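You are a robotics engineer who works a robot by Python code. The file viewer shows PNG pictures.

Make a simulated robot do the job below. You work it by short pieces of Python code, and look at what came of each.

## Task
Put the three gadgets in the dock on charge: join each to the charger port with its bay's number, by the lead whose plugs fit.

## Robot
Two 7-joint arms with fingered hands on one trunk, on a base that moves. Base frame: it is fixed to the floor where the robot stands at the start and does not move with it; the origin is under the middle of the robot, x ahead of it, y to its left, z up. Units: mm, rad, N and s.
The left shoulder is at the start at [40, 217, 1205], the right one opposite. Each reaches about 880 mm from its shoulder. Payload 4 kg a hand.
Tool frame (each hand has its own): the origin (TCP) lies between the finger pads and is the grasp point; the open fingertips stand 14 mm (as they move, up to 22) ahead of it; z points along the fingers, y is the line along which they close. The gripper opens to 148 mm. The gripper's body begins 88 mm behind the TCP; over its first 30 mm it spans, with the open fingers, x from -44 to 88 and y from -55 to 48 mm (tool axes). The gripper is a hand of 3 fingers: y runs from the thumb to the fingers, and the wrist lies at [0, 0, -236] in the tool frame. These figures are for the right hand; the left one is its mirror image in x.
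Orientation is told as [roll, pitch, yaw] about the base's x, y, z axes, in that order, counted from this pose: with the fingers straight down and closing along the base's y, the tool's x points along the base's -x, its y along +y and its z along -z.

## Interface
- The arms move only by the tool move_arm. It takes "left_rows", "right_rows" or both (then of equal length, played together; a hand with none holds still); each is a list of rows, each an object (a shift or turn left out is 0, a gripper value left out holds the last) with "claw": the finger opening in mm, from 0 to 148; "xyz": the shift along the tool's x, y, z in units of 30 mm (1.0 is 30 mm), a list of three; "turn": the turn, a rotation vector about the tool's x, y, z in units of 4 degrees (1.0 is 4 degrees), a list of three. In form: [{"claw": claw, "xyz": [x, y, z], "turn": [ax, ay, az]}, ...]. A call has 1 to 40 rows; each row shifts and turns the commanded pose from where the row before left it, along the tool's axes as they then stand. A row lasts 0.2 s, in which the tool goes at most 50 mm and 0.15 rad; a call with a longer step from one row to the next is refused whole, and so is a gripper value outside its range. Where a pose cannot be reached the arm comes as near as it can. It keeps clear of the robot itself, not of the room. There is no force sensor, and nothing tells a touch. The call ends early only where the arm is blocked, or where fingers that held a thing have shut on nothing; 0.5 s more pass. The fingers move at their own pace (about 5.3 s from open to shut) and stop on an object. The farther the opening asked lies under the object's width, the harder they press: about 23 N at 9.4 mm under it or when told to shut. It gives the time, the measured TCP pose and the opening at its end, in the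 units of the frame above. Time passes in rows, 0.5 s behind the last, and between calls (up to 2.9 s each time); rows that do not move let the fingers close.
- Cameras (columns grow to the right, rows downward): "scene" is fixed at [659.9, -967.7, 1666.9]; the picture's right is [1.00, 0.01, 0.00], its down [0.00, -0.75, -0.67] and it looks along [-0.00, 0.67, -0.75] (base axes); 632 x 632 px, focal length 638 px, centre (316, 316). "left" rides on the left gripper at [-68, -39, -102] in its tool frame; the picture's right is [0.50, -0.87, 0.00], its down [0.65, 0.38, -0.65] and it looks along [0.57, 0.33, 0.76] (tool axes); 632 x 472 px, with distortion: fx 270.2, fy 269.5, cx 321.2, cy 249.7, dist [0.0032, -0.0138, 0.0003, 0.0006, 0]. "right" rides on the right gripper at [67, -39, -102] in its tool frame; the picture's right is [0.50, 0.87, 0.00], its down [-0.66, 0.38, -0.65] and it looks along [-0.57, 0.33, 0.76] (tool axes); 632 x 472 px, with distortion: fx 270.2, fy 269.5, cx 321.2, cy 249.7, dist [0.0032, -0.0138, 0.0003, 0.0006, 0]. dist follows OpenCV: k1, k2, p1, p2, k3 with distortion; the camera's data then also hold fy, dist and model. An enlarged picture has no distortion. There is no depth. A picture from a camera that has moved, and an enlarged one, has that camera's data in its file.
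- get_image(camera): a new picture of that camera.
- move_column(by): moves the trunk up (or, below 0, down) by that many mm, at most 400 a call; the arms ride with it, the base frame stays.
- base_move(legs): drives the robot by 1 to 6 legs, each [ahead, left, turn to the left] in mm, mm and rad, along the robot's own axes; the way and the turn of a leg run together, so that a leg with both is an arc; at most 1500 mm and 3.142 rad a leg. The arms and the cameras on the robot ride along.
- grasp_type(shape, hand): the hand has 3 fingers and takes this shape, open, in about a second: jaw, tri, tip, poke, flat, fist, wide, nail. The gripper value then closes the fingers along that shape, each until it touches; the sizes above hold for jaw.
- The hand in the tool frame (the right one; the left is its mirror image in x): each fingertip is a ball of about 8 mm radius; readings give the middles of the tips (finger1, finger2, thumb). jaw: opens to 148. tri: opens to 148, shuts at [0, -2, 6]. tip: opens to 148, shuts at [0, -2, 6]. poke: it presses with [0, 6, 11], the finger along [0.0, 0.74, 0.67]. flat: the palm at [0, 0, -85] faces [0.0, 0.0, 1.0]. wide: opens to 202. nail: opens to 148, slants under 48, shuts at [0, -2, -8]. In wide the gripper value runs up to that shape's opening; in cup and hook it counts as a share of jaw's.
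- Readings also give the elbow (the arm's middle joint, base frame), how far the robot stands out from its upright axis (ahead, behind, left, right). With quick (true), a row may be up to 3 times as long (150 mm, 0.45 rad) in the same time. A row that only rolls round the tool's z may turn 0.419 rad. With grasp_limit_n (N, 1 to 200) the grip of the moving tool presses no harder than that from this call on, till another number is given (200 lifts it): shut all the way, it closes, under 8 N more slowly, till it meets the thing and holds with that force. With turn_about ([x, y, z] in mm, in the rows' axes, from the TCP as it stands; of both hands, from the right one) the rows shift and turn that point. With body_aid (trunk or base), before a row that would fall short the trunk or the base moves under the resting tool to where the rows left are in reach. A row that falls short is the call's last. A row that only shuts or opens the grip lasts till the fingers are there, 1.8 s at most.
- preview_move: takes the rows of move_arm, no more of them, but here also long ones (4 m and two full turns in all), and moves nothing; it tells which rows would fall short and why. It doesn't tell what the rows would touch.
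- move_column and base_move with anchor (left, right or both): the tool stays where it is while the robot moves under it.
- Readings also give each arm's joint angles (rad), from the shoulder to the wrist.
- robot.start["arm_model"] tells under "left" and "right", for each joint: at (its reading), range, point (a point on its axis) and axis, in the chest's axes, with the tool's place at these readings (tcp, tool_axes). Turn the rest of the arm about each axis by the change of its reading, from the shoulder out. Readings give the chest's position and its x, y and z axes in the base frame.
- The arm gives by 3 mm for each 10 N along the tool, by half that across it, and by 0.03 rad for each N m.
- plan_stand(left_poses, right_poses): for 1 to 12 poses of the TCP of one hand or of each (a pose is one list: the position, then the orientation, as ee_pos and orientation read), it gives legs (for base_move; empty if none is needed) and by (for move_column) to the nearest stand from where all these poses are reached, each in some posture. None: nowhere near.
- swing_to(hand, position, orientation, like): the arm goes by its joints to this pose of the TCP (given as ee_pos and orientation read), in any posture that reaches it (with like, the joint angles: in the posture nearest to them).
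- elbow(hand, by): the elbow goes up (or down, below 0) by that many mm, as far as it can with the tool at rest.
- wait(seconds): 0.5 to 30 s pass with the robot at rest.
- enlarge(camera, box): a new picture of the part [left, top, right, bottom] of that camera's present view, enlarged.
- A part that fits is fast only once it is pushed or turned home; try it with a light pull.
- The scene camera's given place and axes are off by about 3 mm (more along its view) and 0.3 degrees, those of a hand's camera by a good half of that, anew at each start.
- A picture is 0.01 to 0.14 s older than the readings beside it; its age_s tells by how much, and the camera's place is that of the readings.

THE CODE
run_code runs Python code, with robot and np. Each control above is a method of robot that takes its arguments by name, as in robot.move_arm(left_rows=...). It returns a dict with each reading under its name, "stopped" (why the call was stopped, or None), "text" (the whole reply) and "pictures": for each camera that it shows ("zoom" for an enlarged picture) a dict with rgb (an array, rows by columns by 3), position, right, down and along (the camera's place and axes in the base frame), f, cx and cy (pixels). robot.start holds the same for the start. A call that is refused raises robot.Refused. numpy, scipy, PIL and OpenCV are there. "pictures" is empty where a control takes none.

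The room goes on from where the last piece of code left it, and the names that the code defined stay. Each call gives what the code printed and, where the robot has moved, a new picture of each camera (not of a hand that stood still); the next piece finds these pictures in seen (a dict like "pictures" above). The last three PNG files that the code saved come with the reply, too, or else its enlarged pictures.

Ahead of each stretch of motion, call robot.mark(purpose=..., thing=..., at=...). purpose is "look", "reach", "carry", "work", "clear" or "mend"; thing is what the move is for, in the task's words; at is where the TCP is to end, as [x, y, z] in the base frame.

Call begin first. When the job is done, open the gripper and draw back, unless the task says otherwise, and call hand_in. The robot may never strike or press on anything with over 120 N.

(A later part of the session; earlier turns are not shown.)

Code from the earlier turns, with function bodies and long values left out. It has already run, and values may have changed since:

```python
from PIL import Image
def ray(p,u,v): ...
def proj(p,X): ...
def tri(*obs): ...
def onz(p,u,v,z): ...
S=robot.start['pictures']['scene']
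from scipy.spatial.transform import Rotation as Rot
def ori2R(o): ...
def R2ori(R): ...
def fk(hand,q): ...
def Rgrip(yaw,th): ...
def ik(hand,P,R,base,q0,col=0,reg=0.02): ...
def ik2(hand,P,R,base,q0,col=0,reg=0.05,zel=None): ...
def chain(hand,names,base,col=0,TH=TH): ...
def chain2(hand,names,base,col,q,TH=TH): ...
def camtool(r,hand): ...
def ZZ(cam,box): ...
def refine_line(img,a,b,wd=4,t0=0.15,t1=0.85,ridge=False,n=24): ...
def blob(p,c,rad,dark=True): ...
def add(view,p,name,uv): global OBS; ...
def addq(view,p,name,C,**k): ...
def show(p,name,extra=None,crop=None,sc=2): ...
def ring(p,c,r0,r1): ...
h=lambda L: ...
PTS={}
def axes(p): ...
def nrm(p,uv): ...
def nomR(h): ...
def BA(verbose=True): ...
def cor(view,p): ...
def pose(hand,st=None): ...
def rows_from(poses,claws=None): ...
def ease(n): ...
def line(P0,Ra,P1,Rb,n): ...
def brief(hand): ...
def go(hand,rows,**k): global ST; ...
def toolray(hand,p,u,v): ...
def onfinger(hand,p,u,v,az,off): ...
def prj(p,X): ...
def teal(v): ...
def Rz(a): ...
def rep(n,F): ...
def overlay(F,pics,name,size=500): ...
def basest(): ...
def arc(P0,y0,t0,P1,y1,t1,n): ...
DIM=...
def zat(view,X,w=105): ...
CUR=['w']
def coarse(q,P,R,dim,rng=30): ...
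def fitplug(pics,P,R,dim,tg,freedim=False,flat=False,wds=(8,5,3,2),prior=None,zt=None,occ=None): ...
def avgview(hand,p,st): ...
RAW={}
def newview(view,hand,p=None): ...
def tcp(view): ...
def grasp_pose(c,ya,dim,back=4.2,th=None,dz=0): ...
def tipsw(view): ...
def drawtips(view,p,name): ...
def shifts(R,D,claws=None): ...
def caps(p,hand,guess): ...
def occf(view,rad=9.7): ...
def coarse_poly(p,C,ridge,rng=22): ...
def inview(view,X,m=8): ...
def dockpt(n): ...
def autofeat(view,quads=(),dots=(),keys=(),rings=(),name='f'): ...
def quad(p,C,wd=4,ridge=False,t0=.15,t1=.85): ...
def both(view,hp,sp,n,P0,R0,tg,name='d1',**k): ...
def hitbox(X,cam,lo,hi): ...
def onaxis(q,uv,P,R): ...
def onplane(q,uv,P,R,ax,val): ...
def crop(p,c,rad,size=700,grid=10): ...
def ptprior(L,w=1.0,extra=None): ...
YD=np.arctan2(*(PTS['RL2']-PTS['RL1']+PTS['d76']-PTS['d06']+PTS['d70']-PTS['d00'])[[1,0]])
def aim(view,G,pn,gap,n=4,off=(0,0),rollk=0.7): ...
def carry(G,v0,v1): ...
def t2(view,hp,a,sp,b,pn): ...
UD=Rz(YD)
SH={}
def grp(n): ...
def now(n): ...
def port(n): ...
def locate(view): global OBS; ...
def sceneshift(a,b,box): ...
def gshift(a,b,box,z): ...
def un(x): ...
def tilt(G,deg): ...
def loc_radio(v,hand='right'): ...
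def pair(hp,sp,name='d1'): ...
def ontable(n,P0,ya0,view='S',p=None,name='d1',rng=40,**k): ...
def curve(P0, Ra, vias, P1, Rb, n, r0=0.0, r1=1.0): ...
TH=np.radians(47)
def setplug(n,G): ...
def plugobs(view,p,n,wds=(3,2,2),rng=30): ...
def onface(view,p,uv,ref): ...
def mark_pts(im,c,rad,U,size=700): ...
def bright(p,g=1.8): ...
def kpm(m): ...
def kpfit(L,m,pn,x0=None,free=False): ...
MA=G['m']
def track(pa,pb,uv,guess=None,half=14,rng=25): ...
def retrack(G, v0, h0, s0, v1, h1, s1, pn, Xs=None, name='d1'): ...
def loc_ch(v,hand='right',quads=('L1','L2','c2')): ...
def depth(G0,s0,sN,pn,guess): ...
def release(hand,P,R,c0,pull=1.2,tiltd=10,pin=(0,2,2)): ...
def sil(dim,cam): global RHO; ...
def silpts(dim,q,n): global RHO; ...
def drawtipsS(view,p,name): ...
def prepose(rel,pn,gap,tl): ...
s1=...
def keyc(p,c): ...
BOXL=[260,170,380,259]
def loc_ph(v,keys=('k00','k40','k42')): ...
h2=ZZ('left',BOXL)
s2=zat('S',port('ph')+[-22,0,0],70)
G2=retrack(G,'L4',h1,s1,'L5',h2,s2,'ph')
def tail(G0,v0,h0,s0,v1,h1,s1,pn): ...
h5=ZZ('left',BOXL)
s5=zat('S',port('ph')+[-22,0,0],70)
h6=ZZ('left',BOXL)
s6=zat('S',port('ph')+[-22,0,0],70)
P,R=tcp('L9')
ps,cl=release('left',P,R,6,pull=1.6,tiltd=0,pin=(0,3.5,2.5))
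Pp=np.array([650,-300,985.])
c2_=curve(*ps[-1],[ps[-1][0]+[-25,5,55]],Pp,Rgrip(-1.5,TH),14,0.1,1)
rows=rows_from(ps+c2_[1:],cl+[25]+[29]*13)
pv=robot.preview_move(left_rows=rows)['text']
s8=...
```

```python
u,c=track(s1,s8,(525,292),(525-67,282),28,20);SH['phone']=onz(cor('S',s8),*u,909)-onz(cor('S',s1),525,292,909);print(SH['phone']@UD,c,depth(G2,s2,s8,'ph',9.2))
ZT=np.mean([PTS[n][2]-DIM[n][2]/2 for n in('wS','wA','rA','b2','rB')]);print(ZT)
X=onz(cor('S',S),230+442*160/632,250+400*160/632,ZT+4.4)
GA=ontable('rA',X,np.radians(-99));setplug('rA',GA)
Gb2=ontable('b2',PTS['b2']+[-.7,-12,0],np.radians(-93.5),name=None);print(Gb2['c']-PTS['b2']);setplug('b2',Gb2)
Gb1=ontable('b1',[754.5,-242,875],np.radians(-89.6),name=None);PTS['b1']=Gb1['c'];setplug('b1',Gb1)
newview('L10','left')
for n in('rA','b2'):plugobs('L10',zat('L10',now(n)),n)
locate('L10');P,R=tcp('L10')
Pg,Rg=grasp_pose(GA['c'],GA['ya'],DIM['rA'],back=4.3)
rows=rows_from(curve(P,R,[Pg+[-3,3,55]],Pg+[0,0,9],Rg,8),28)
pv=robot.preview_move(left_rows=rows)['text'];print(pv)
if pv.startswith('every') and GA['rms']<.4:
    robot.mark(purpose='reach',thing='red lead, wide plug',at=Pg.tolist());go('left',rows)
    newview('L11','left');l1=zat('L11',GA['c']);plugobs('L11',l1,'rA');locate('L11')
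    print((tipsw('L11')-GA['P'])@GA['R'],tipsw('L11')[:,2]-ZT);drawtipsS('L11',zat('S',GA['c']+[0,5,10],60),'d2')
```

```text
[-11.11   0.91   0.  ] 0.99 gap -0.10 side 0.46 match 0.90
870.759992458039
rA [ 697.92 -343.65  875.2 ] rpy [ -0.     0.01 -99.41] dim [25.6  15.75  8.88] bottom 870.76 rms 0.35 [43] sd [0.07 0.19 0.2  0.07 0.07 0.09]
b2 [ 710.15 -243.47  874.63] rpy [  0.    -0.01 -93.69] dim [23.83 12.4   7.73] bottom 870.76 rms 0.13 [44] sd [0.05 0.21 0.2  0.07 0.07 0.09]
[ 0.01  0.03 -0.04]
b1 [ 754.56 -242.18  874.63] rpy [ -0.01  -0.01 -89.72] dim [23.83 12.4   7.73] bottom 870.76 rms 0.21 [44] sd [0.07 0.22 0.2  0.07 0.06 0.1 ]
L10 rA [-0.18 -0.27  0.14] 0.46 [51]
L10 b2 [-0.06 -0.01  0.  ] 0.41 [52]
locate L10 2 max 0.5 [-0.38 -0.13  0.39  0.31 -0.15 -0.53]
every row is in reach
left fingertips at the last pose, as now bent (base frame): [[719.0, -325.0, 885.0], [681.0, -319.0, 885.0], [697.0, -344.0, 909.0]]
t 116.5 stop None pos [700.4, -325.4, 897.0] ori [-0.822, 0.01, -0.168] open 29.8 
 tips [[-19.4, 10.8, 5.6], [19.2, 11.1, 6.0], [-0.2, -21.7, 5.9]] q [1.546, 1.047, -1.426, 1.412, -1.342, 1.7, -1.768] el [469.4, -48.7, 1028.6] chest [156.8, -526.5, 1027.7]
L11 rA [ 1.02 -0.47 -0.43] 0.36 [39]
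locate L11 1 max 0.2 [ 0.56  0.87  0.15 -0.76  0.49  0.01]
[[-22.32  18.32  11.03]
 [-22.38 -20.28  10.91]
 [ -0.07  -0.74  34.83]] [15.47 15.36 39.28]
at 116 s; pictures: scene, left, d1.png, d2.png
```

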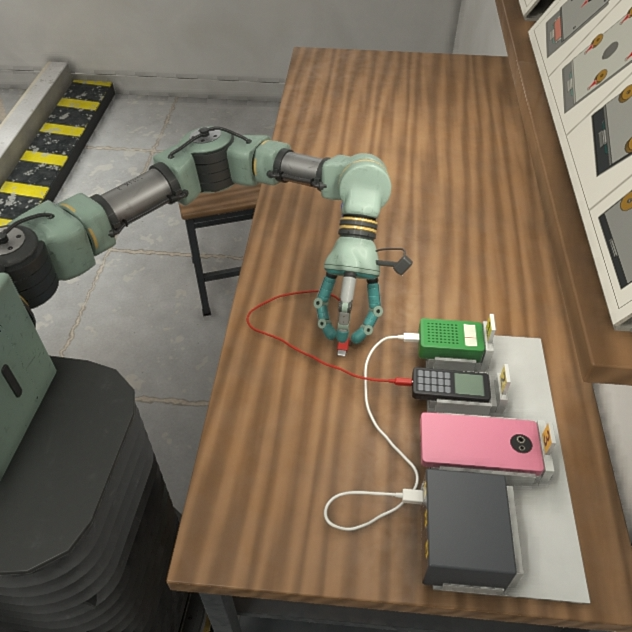

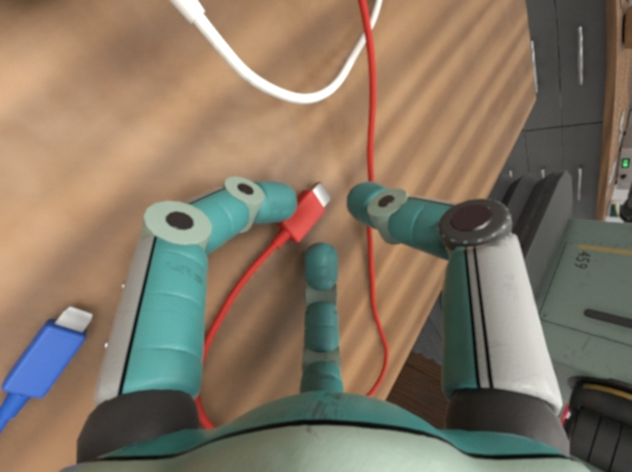

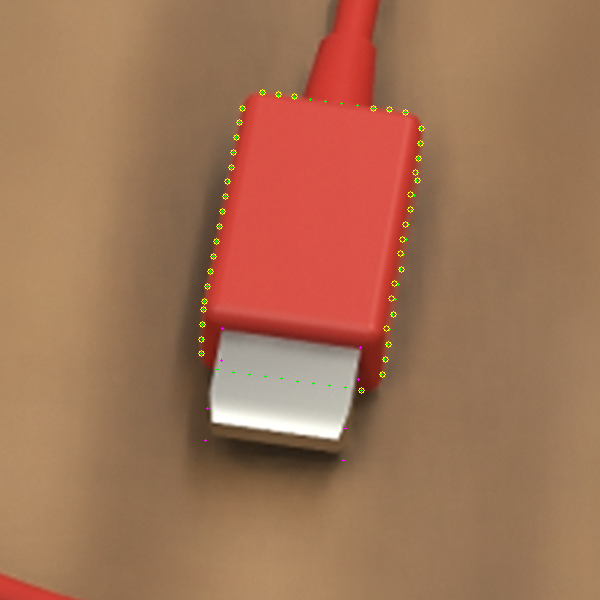

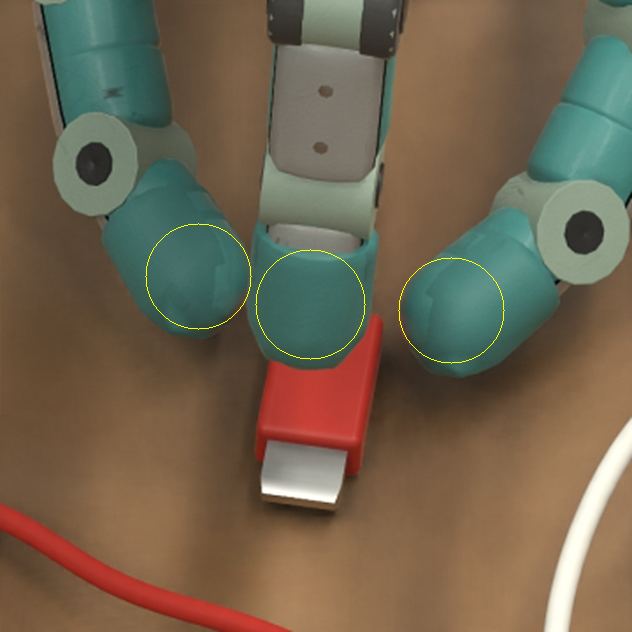

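```python
P,R=tcp('L11');U=GA['R']
go('left',shifts(R,[U@[-.4,.6,-2.9],U@[-.2,.3,-3.5],U@[0,0,-2.5],U@[0,0,-1.7],U@[-.7,0,-2.2],U@[-.7,0,-2.3],U@[0,0,-1.7]],[None,None,None,23,19.5,16.3,13]),grasp_limit_n=16)
newview('L12','left');BOXL=[260,165,380,254];l1=ZZ('left',BOXL);plugobs('L12',zat('L12',now('b2'),160),'b2',rng=20);locate('L12')
print((tipsw('L12')-GA['P'])@U,tipsw('L12')[:,2]-ZT,(tcp('L12')[0]-P)@U)
s1=zat('S',GA['c']+[0,0,5],50)
G=both('L12',l1,s1,'rA',GA['P']+U@[1.5,0,.5],U,[9.3,12.1,4.5]);print((tipsw('L12')-G['P'])@G['R'])
```

```text
t 118.1 stop None pos [702.2, -321.1, 881.0] ori [-0.824, 0.008, -0.17] open 21.1 
 tips [[-13.6, 1.4, 1.6], [13.5, 1.1, 1.4], [-0.8, -6.3, -0.1]] q [1.513, 1.047, -1.429, 1.401, -1.339, 1.682, -1.792] el [471.7, -45.4, 1020.9] chest [156.8, -526.5, 1027.7]
L12 b2 [ 0.95  0.58 -0.39] 0.18 [9]
locate L12 1 max 0.2 [ 0.96  0.1   0.44  0.09  0.73 -0.36]
[[-21.66  13.14   3.89]
 [-21.73 -13.96   4.5 ]
 [-17.74   0.38  10.81]] [ 8.33  8.94 15.26] [ -2.79   0.53 -16.81]
tri [ 697.37 -345.82  875.23] [0.07, 0.07]
rA [ 697.42 -345.76  875.59] rpy [ -0.45  -2.51 -99.25] dim [25.6  15.75  8.88] bottom 870.59 rms 0.4 [20, 27] sd [0.1  0.11 0.24 0.74 0.36 0.16]
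[[-23.62  13.31   4.64]
 [-23.73 -13.79   5.05]
 [-19.43   0.5   11.29]]
at 118 s; pictures: scene, left, d1.png
```

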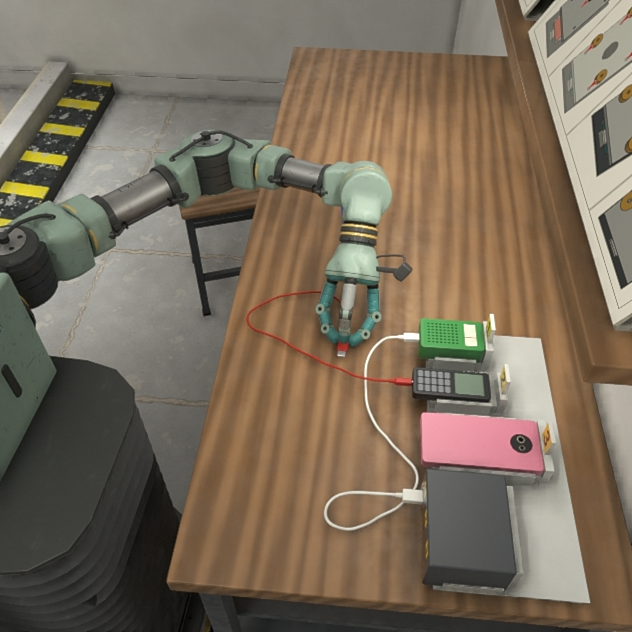

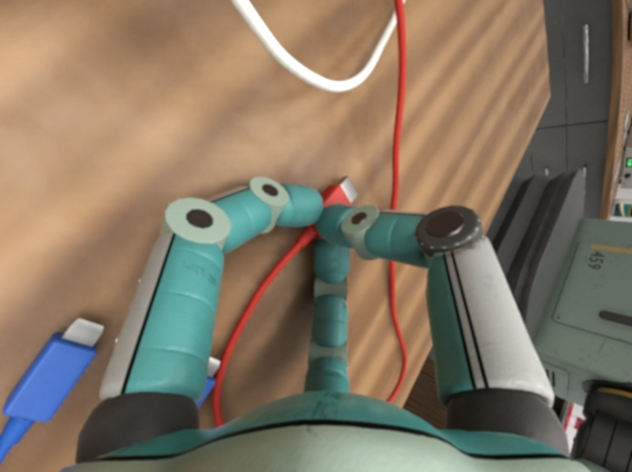

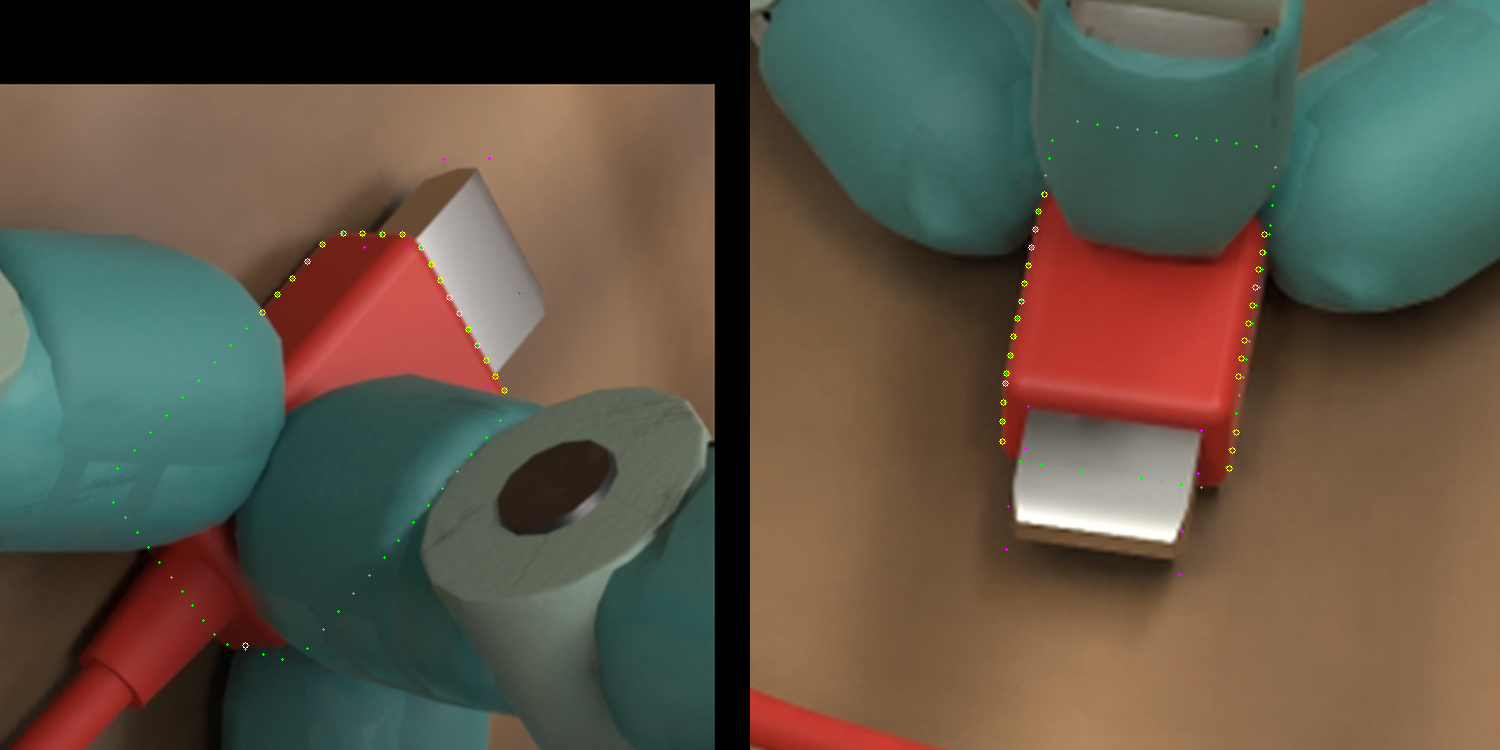

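```python
P,R=tcp('L12');rel=(R.T@(G['P']-P),R.T@G['R']);GA0=G
Rt=Rgrip(YD,TH);Pt=port('c2')+UD@[-14-9.3,0,0]-Rt@rel[0]
robot.mark(purpose='carry',thing='red lead, wide plug',at=Pt.tolist())
go('left',rows_from(line(P,R,P+[0,-6,42],Rgrip(GA['ya']+0.12,TH),5)))
l2=ZZ('left',BOXL);u0=prj(cor('L12',l1),G['P']+G['R']@[0,7,3])[0];u,c=track(l1,l2,u0,None,30);print(u-u0,c)
Image.fromarray(np.hstack([l1['rgb'],l2['rgb']])).save('d2.png')
P,R=pose('left')
path=curve(P,R,[P+[0,-20,60],Pt+[-70,-10,95],Pt+[-25,-12,25]],Pt+[0,-2,1.5],Rt,22,0,.85)
print(np.array([(p[0]-Pt)@UD for p in path[::2]]).round())
rows=rows_from(path)
pv=robot.preview_move(left_rows=rows)['text'];print(pv)
```

```text
t 119.6 stop None pos [701.7, -329.7, 921.1] ori [-0.817, 0.0, -0.046] open 21.3 
 tips [[-13.6, 1.4, 1.6], [13.5, 1.1, 1.4], [-0.8, -6.3, -0.1]] q [1.567, 1.091, -1.379, 1.515, -1.351, 1.6, -1.55] el [457.0, -37.2, 1037.8] chest [156.8, -526.5, 1027.7]
[ 0.15 -0.8 ] 0.95
[[-67. 304.  13.]
 [-67. 294.  26.]
 [-67. 268.  40.]
 [-65. 224.  54.]
 [-62. 167.  62.]
 [-56. 108.  63.]
 [-48.  57.  57.]
 [-37.  21.  46.]
 [-25.   2.  31.]
 [-14.  -5.  18.]
 [ -6.  -4.   8.]
 [  0.  -2.   2.]]
every row is in reach
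left fingertips at the last pose, as now bent (base frame): [[746.0, -626.0, 909.0], [744.0, -652.0, 909.0], [748.0, -640.0, 916.0]]
at 120 s; pictures: scene, left, d2.png
```

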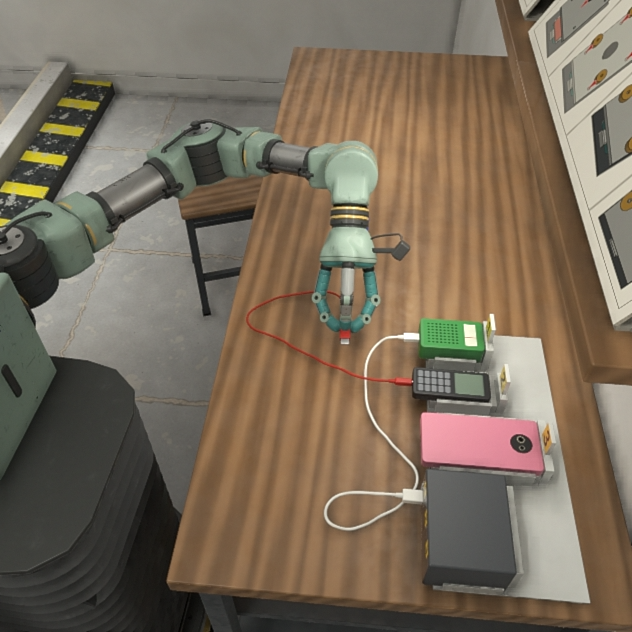

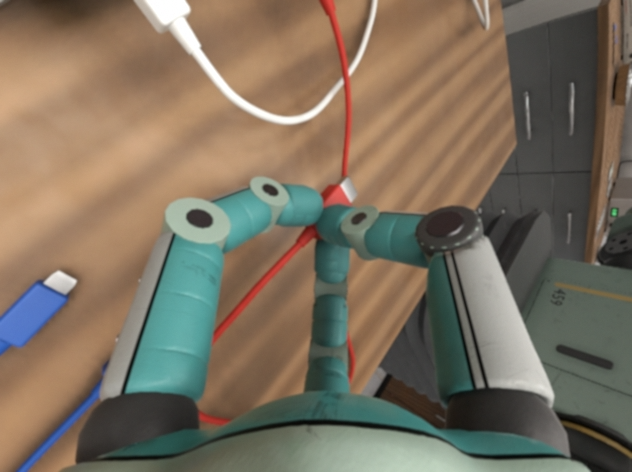

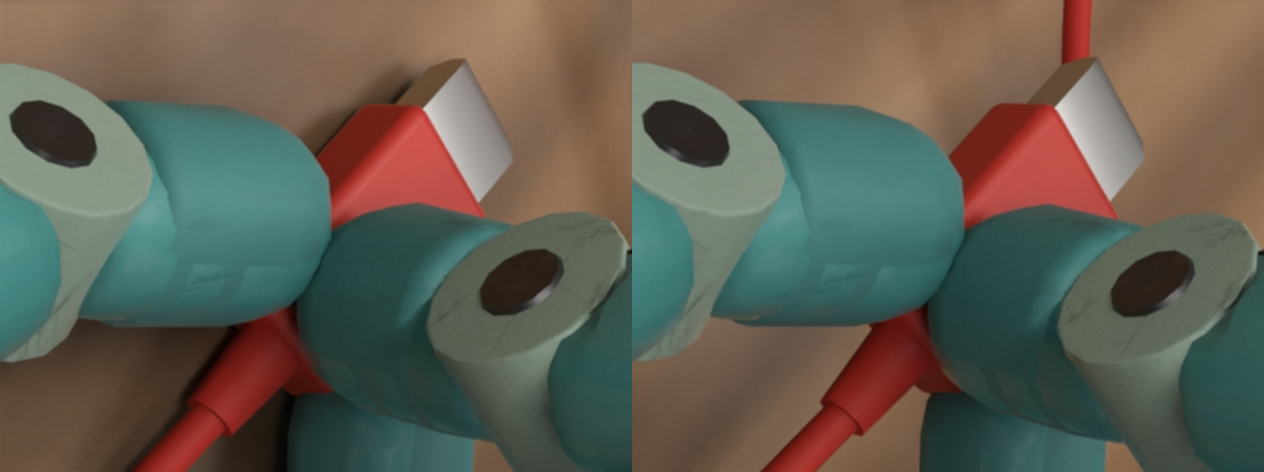

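```python
go('left',rows)
newview('L13','left');h1=ZZ('left',BOXL);s1=zat('S',port('c2')+[-22,0,0],75)
autofeat('L13',quads=['L1','L2','c2']);locate('L13')
G=both('L13',h1,s1,'rA',*carry(GA0,'L12','L13'),[9.3,12.1,4.5],rng=20)
print((G['P']+G['R'][:,0]*9.3-port('c2'))@UD,Rot.from_matrix(UD.T@G['R']).as_euler('xyz',degrees=True),(tipsw('L13')-G['P'])@G['R'])
def kpview(G,m,view,h1,s1,name='d2'):
    K=kpm(m);T_=[]
    for ks,rh,rs in((['tr','tl','cl','cr','clb','crb'],75,50),(['s'],35,30)):
        row=[]
        for p,v,rad in((h1,view,rh),(s1,'S',rs)):
            U=prj(cor(v,p),np.array([G['P']+G['R']@K[k] for k in ks]));c=U.mean(0).round();row.append(mark_pts(crop(bright(p,1.5 if v!='S' else 1.1),c,rad,560),c,rad,U,560))
        T_.append(np.hstack(row))
    Image.fromarray(np.vstack(T_)).save(name+'.png')
kpview(G,MA,'L13',h1,s1)
```

```text
t 124.4 stop None pos [743.1, -641.1, 910.7] ori [-0.828, 0.005, 1.492] open 21.1 
 tips [[-12.3, 0.9, 3.3], [13.4, 1.6, 1.7], [-0.8, -6.3, -0.1]] q [1.906, 0.119, -1.841, 1.752, -2.632, 1.691, 1.29] el [571.1, -348.5, 1140.1] chest [155.7, -529.3, 1025.4]
locate L13 12 max 1.3 [-0.06 -0.98  0.06  1.05 -1.17 -0.  ]
tri [ 768.74 -641.63  904.99] [0.11, 0.11]
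rA [ 768.78 -641.88  905.29] rpy [-1.88 -5.   -6.08] dim [25.6  15.75  8.88] bottom 899.73 rms 0.34 [21, 27] sd [0.06 0.09 0.14 0.56 0.4  0.26]
[-13.76  -2.86   3.6 ] [-1.88 -5.   -1.5 ] [[-22.37  11.43   5.05]
 [-23.24 -14.32   4.93]
 [-19.03  -0.22  12.05]]
at 124 s; pictures: scene, left, f.png, d1.png, d2.png
```

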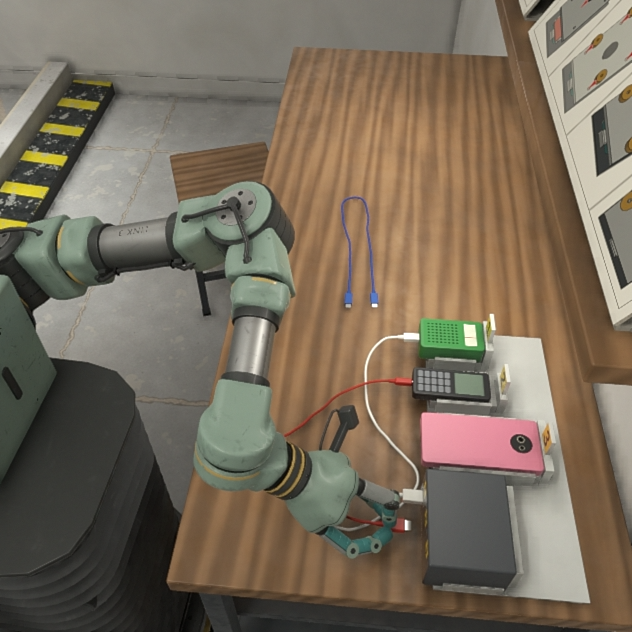

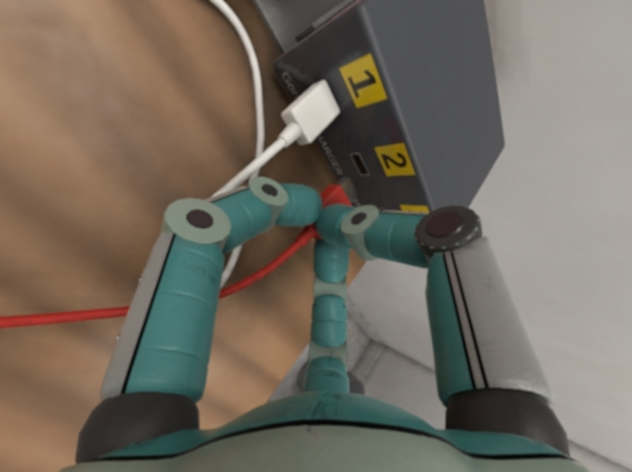

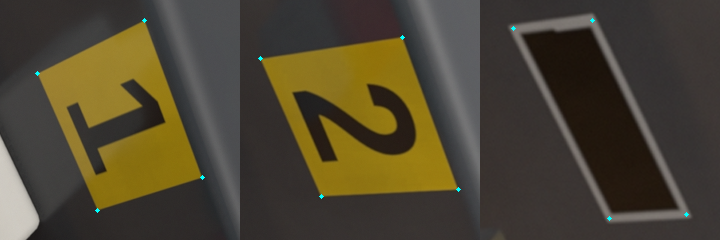

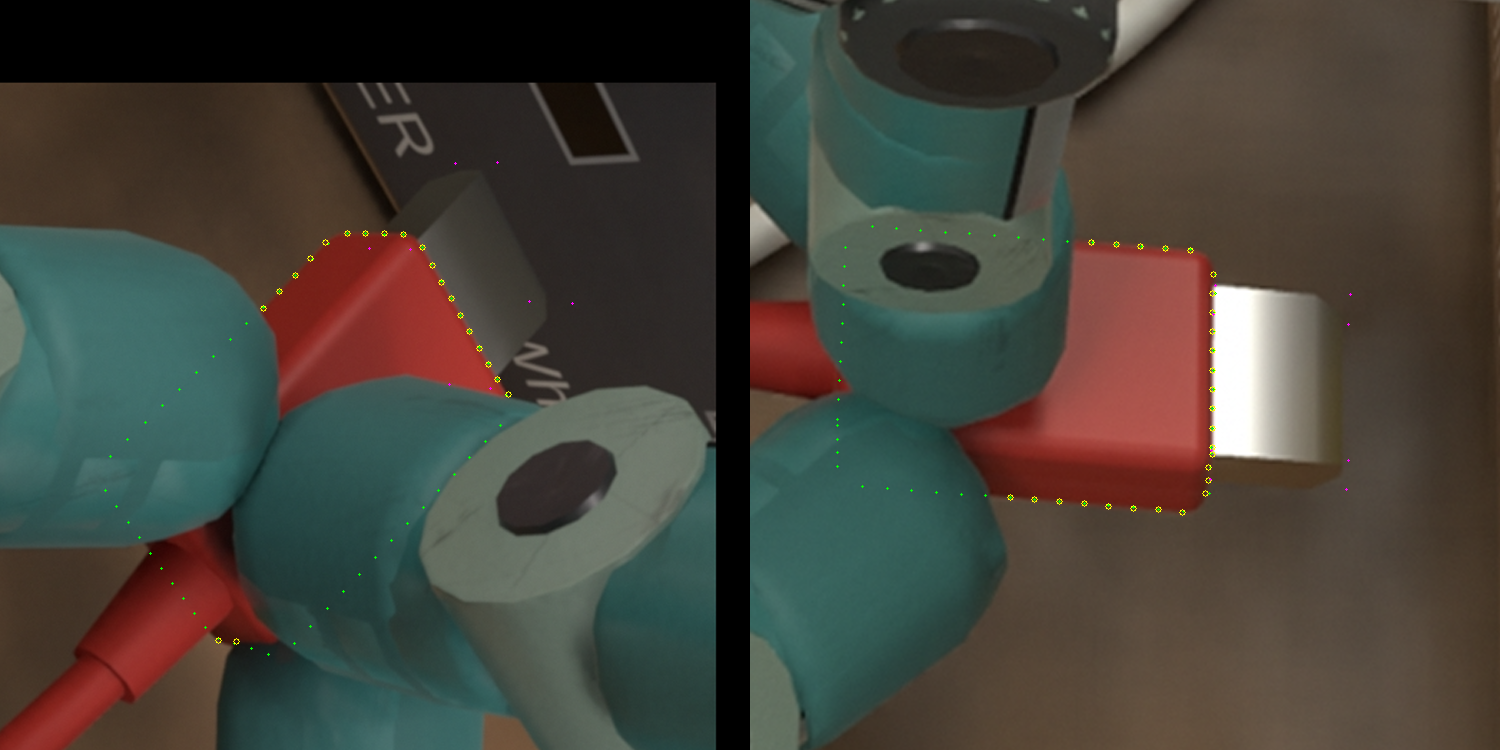

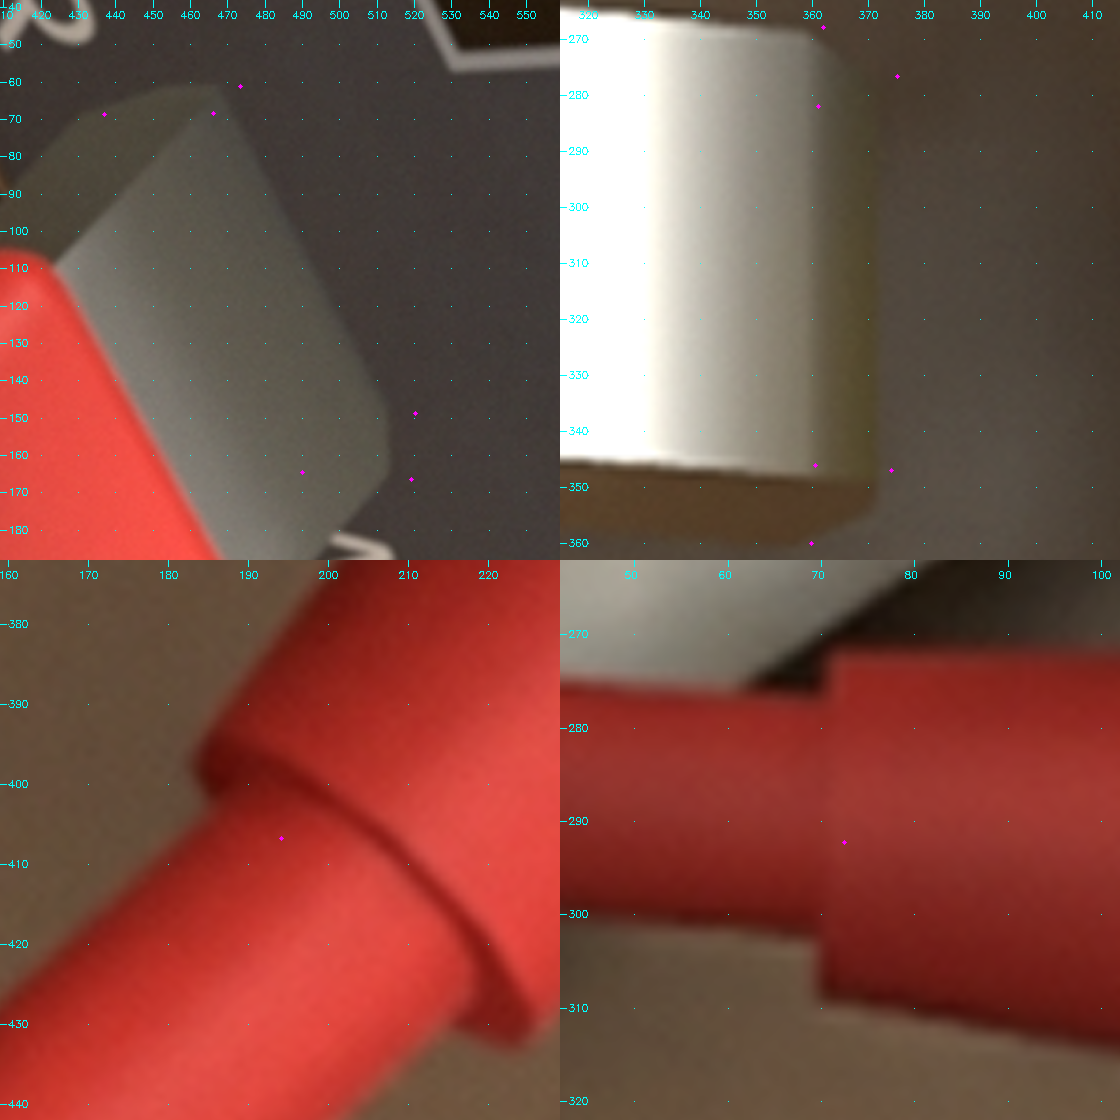

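```python
qh,qs=cor('L13',h1),cor('S',s1)
L=[(qh,'tl',(467.5,61)),(qh,'tr',(513,146)),(qh,'cr',(513,164)),(qh,'clb',(431,68)),(qh,'s',(204,414.3)),(qs,'cl',(360,269)),(qs,'tr',(372,349.5)),(qs,'crb',(357,361)),(qs,'s',(70,290.5))]
G=kpfit(L,MA,'c2');G['dim']=DIM['rA'];print((tipsw('L13')-G['P'])@G['R'])
go('left',aim('L13',G,'c2',2.0))
loc_ch('L14','left',('L1','L2'));h2=ZZ('left',BOXL);s2=zat('S',port('c2')+[-22,0,0],75)
G2=retrack(G,'L13',h1,s1,'L14',h2,s2,'c2')
```

```text
tip [-13.9   -2.64   2.85] rpy [ 0.42 -2.09 -0.66] res 1.4 
[[-22.22  11.86   3.71]
 [-23.51 -13.85   4.59]
 [-19.43   0.47  11.33]]
t 125.9 stop None pos [758.0, -637.8, 909.4] ori [-0.788, 0.004, 1.501] open 17.8 
 tips [[-12.3, 0.9, 3.3], [12.7, 1.6, 3.0], [0.4, -4.6, -0.1]] q [1.89, 0.126, -1.824, 1.684, -2.581, 1.662, 1.23] el [570.5, -348.6, 1132.0] chest [155.7, -529.4, 1025.4]
locate L14 8 max 1.4 [ 0.35 -0.55  0.25  0.4   0.81 -0.67]
0.95 [-8.33 -7.35] | 0.95 [ 4.44 -2.  ] | 0.98 [ 2.48 -3.9 ] | 0.76 [4.5  1.03] | 
tip [-0.49  2.03 -0.85] rpy [0.33 1.5  1.02] res 2.4 
pinch [[-22.7, 11.7, 4.2], [-23.5, -13.3, 4.2], [-21.4, -1.0, 10.7]]
at 126 s; pictures: scene, left, d1.png
```

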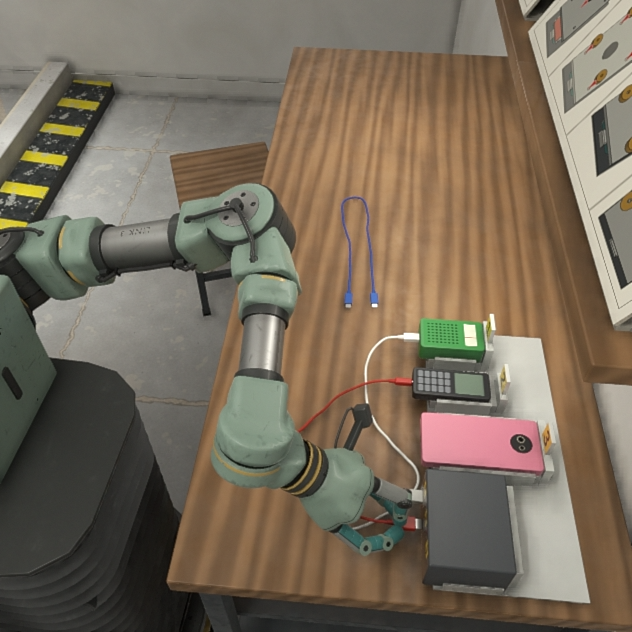

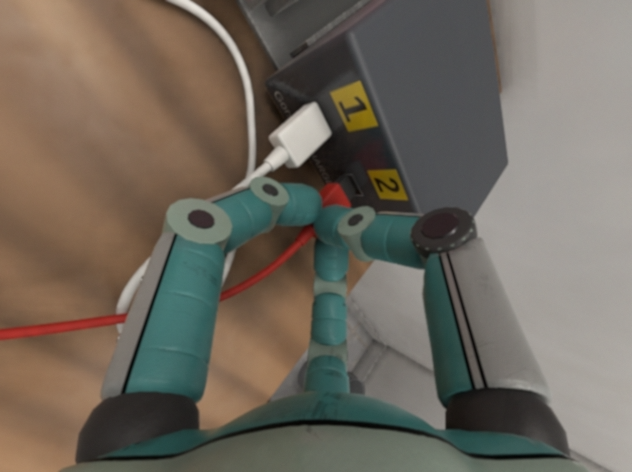

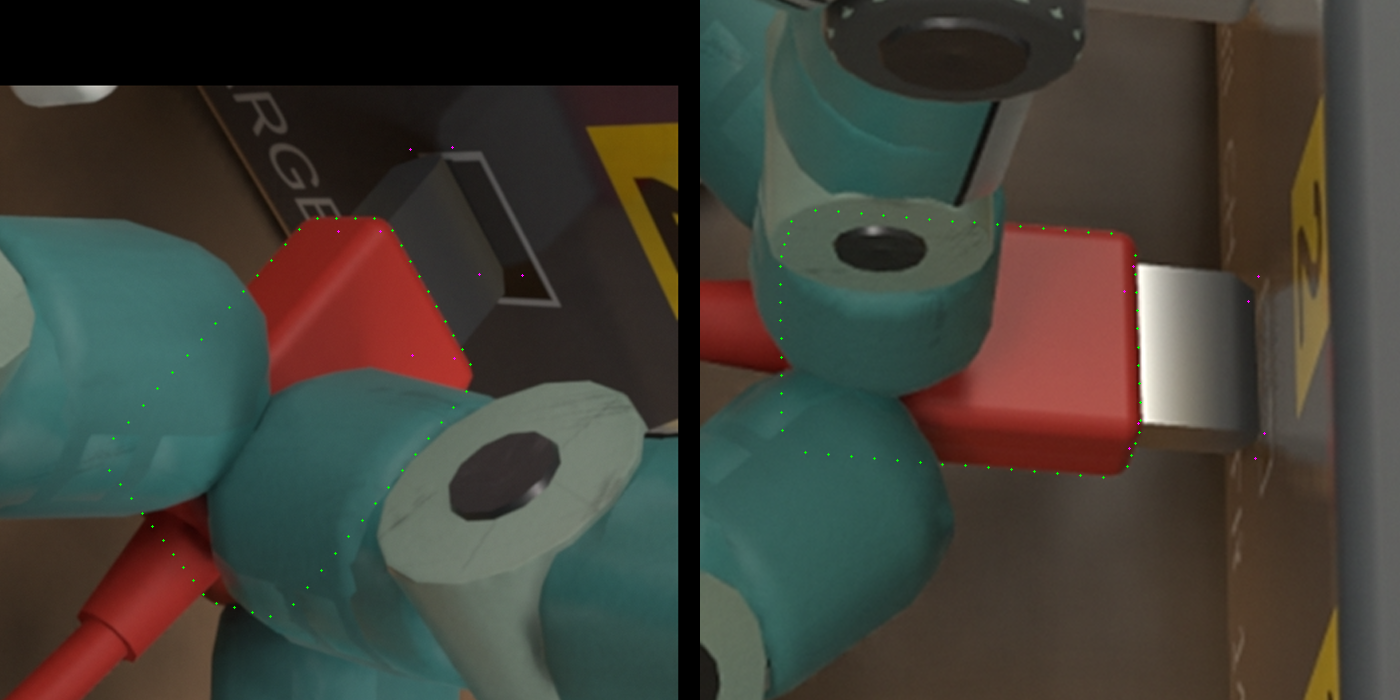

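```python
h2b=ZZ('left',BOXL);s2b=zat('S',port('c2')+[-22,0,0],75)
print(track(h2,h2b,(400,105),None,25),track(h2,h2b,(204,412),None,25))
h2,s2=h2b,s2b
kpview(G2,MA,'L14',h2,s2)
```

```text
(array([400.01, 104.98]), 1.0) (array([203.99, 412.01]), 1.0)
at 126 s; pictures: d2.png
```

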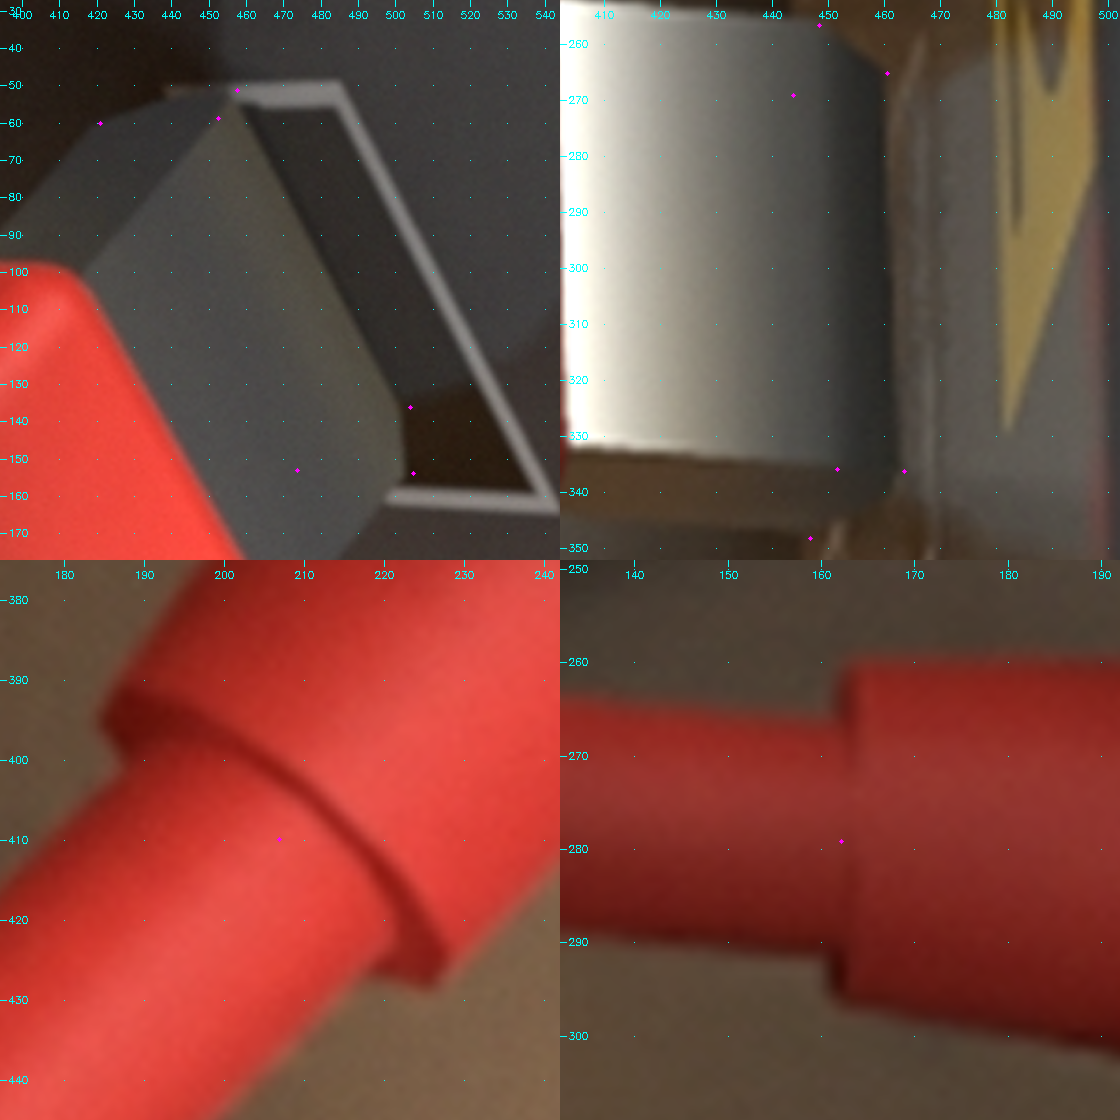

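```python
P,R=tcp('L14')
robot.mark(purpose='work',thing='red lead, wide plug into charger port 2',at=(P+UD@[11.5,-1.8,0]).tolist())
go('left',shifts(R,[UD@[-.1,-1.8,.6],UD@[.8,0,0],UD@[2.1,0,-.1],UD@[2.2,.1,-.4],UD@[2.2,.1,-.6]]))
h3=ZZ('left',BOXL);s3=zat('S',port('c2')+[-22,0,0],75)
d=gshift(s1,s3,(478,400,530,600),925);print(d@UD);SH['ch']=SH['ch']+UD[:,0]*(d@UD[:,0])
loc_ch('L15','left',('L1','L2'));print((tcp('L15')[0]-P)@UD);tail(G2,'L14',h2,s2,'L15',h3,s3,'c2');pair(h3,s3)
```

```text
t 127.5 stop None pos [764.0, -640.6, 909.6] ori [-0.788, 0.004, 1.501] open 12.5 
 tips [[-11.9, 8.8, 5.6], [11.7, 8.1, 5.9], [0.8, -14.3, 6.0]] q [1.883, 0.117, -1.822, 1.651, -2.576, 1.648, 1.215] el [571.6, -350.6, 1129.9] chest [155.7, -529.3, 1025.4]
[0.01 0.12 0.  ]
locate L15 8 max 3.3 [ 0.41 -0.49 -0.24  0.13  0.87 -0.28]
[ 6.57 -2.53  0.08]
gap 4.69 tail side -4.80 up -5.83 res 5.23 0.55 0.51 pinch [-24.73  -1.71  -2.67] tcp [-22.85  -1.74   7.37]
at 128 s; pictures: scene, left, d1.png
```

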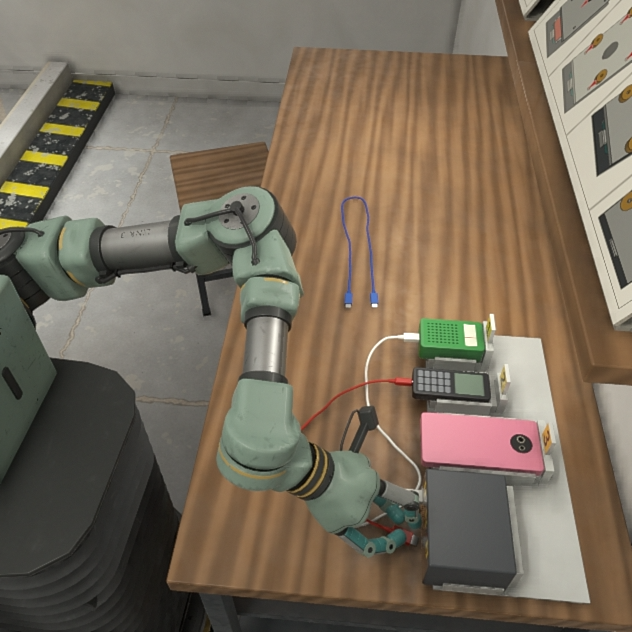

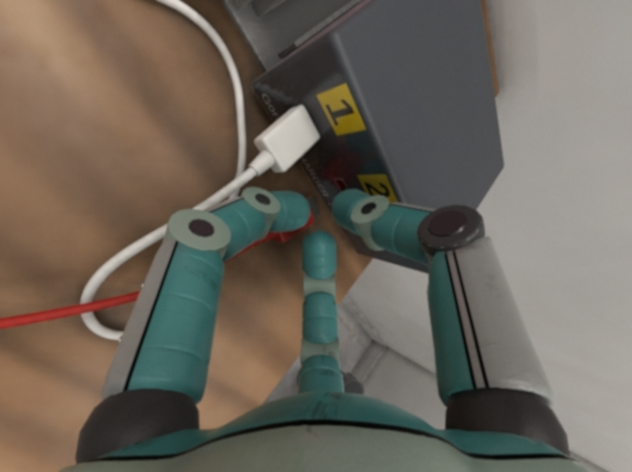

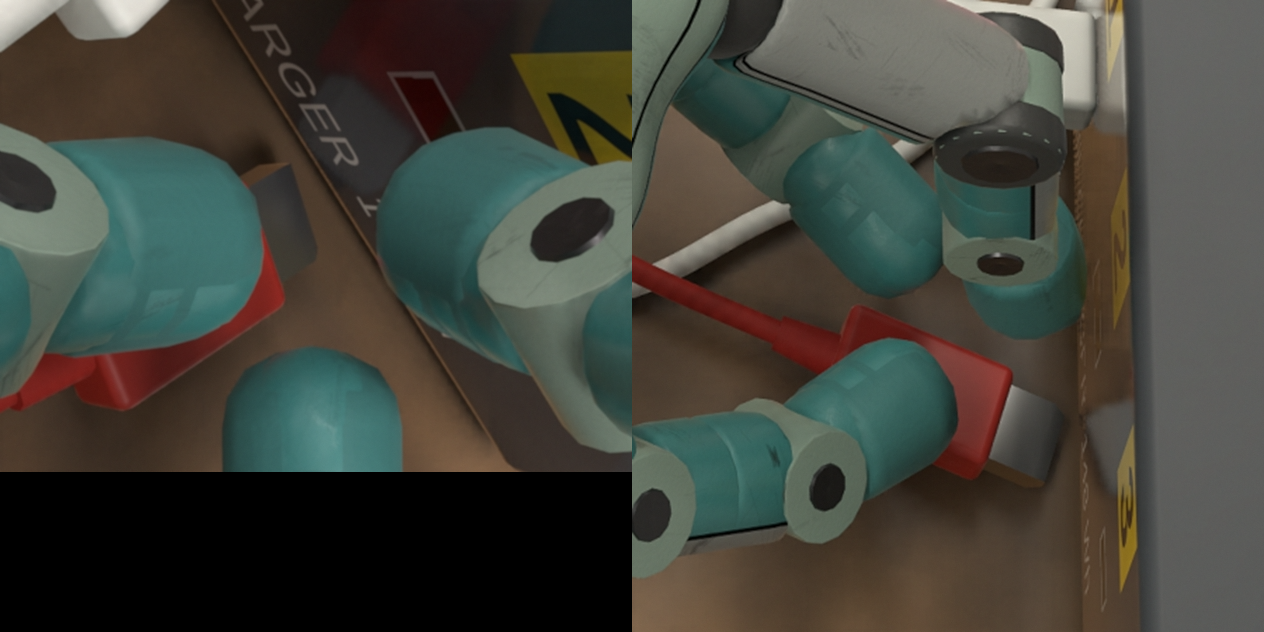

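```python
qs=cor('S',s3);X=onz(qs,997-632,418,ZT+6)
CUR[0]='r';G=both('L15',h3,s3,'rA',np.array([X[0],X[1],ZT+4.44]),Rz(np.radians(-23)),[9.3,12.1,4.5],flat=True,zt=ZT,rng=15)
G['c']=G['P']-G['R'][:,0]*12.8;G['ya']=np.arctan2(G['R'][1,0],G['R'][0,0]);GA=G;setplug('rA',GA)
U=GA['R'];pin=GA['P']-U[:,0]*20;pin[2]=ZT
print('pinch in port frame',(pin-port('c2'))@UD)
print('white on bench',[((onz(qs,*u,ZT+1.7)-pin)@U).round().tolist() for u in[(0,288),(80,245),(155,212),(285,155),(410,0)]])
pL=cor('L15',RAW['L15'])
def onv(u,v,val):
    o,d=ray(pL,u,v);n=UD[:,1];return o+d*(val-(o-port('c1'))@n)/(d@n)
print('white in air',[((onv(*u)-pin)@U).round().tolist() for u in[(253,170,0),(225,190,1),(195,211,1.5),(150,240,0)]])
```

```text
tri [ 779.46 -647.15  876.26] [0.28, 0.28]
rA [ 779.78 -647.13  875.19] rpy [  0.01   0.02 -19.22] dim [25.6  15.75  8.88] bottom 870.75 rms 0.38 [23, 12] sd [0.07 0.11 0.15 0.07 0.07 0.15]
pinch in port frame [-31.    -1.92 -31.74]
white on bench [[-38.0, 4.0, 2.0], [-28.0, 14.0, 2.0], [-19.0, 23.0, 2.0], [-2.0, 39.0, 2.0], [10.0, 71.0, 2.0]]
white in air [[-13.0, 38.0, 31.0], [-27.0, 35.0, 29.0], [-40.0, 32.0, 24.0], [-59.0, 26.0, 2.0]]
at 128 s; pictures: d1.png
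```

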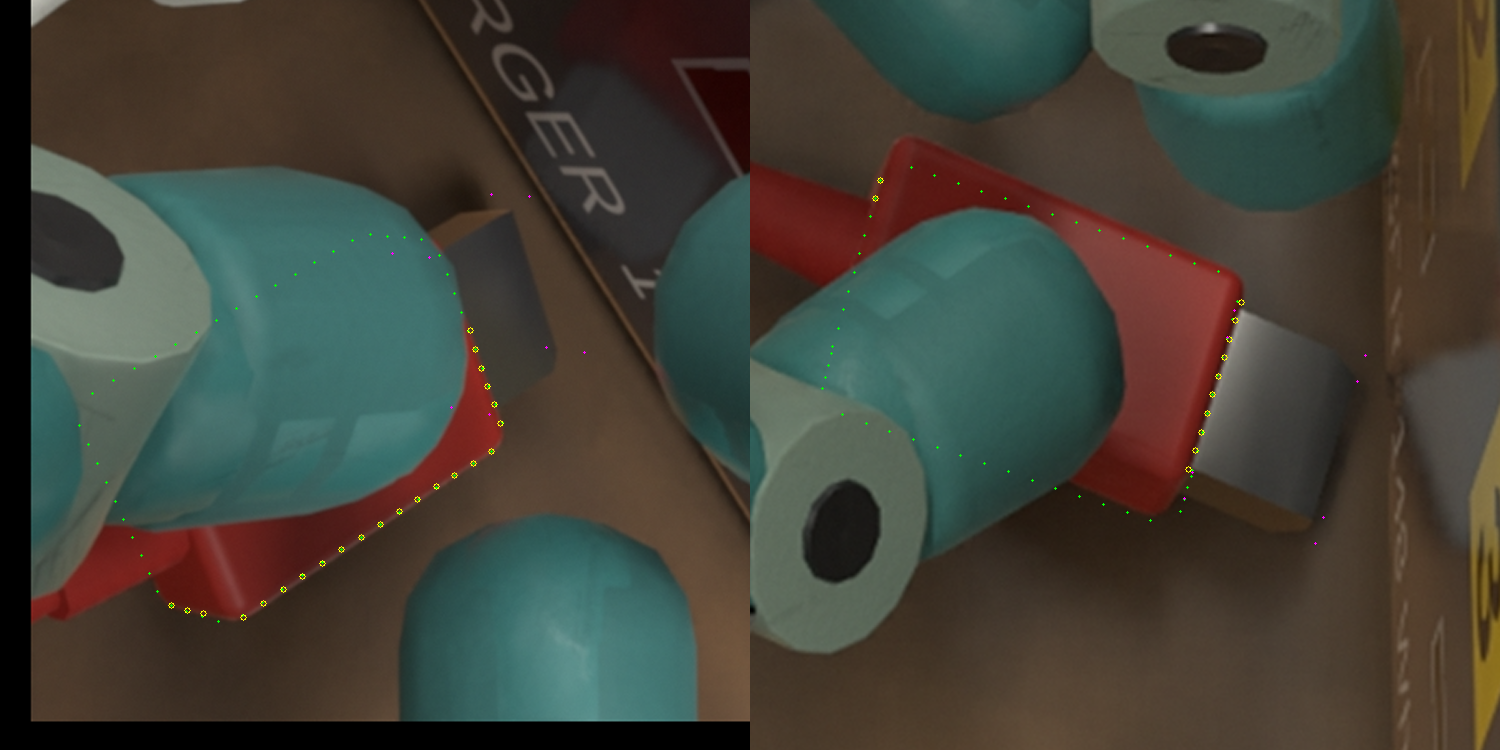

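```python
R0_=Rot.from_euler('xyz',[0,5,-22],degrees=True).as_matrix()
G=both('L15',h3,s3,'rA',np.array([779.4,-647,875.5]),R0_,[9.3,12.1,4.5],rng=8,prior=ptprior([(qs,[-34.77,0,0],(146,334))],.4))
G['c']=G['P']-G['R'][:,0]*12.8;G['ya']=np.arctan2(G['R'][1,0],G['R'][0,0]);GA=G
Wair=np.array([port('c1')+UD@x for x in[(-25,0,0),(-30,0,0),(-35,.5,0),(-42,.5,-1),(-49,1,-3),(-56,1,-5),(-62,1.5,-8),(-72,1,-13),(-82,0,-18)]])
Wtab=np.array([onz(qs,*u,ZT+1.7) for u in[(0,288),(40,266),(80,245),(120,228),(155,212),(220,187),(285,155)]])
def finger(P,R,r,az):
    e=np.array([np.cos(az),np.sin(az),0]);k=[e*r+[0,0,6],e*(r*.8+20.3)+[0,0,-9],e*(r*.5+39.3)+[0,0,-40.5],e*40+[0,0,-95]]
    return np.concatenate([P+(np.linspace(k[i],k[i+1],12))@R.T for i in range(3)])
for hy in(-10,-3,3,8):
    Rn=Rgrip(np.radians(hy),np.radians(49));pin=GA['P']+GA['R']@[-21.5,0,0];pin[2]=ZT+10.5;Pn=pin-Rn@[0,11,6]
    F=finger(Pn,Rn,22,np.radians(150));Th=finger(Pn,Rn,22,np.radians(-90))
    dm=lambda A,B:np.linalg.norm(A[:,None]-B[None],axis=2).min()
    print(hy,'air',dm(F,Wair).round(1),'on way',min(dm(F+[0,0,z],Wair) for z in range(0,22,2)).round(1),'rigid',min(dm(F+[0,0,z],Wair[:3]) for z in range(0,22,2)).round(1),'bench',dm(F,Wtab).round(1),'thumb',((Th[:20]-port('c2'))@UD[:,0]).max().round(1))
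```

```text
tri [ 779.42 -647.01  875.41] [0.15, 0.15]
rA [ 779.53 -646.84  875.37] rpy [  1.54   5.71 -21.46] dim [25.6  15.75  8.88] bottom 872.21 rms 0.29 [24, 36] sd [0.05 0.07 0.14 0.62 0.35 0.11]
-10 air 2.5 on way 1.1 rigid 10.9 bench 11.9 thumb -10.8
-3 air 3.8 on way 3.2 rigid 14.3 bench 11.0 thumb -10.8
3 air 7.3 on way 7.3 rigid 16.9 bench 10.7 thumb -10.9
8 air 9.6 on way 9.6 rigid 18.8 bench 10.9 thumb -11.3
at 128 s; pictures: d1.png
```

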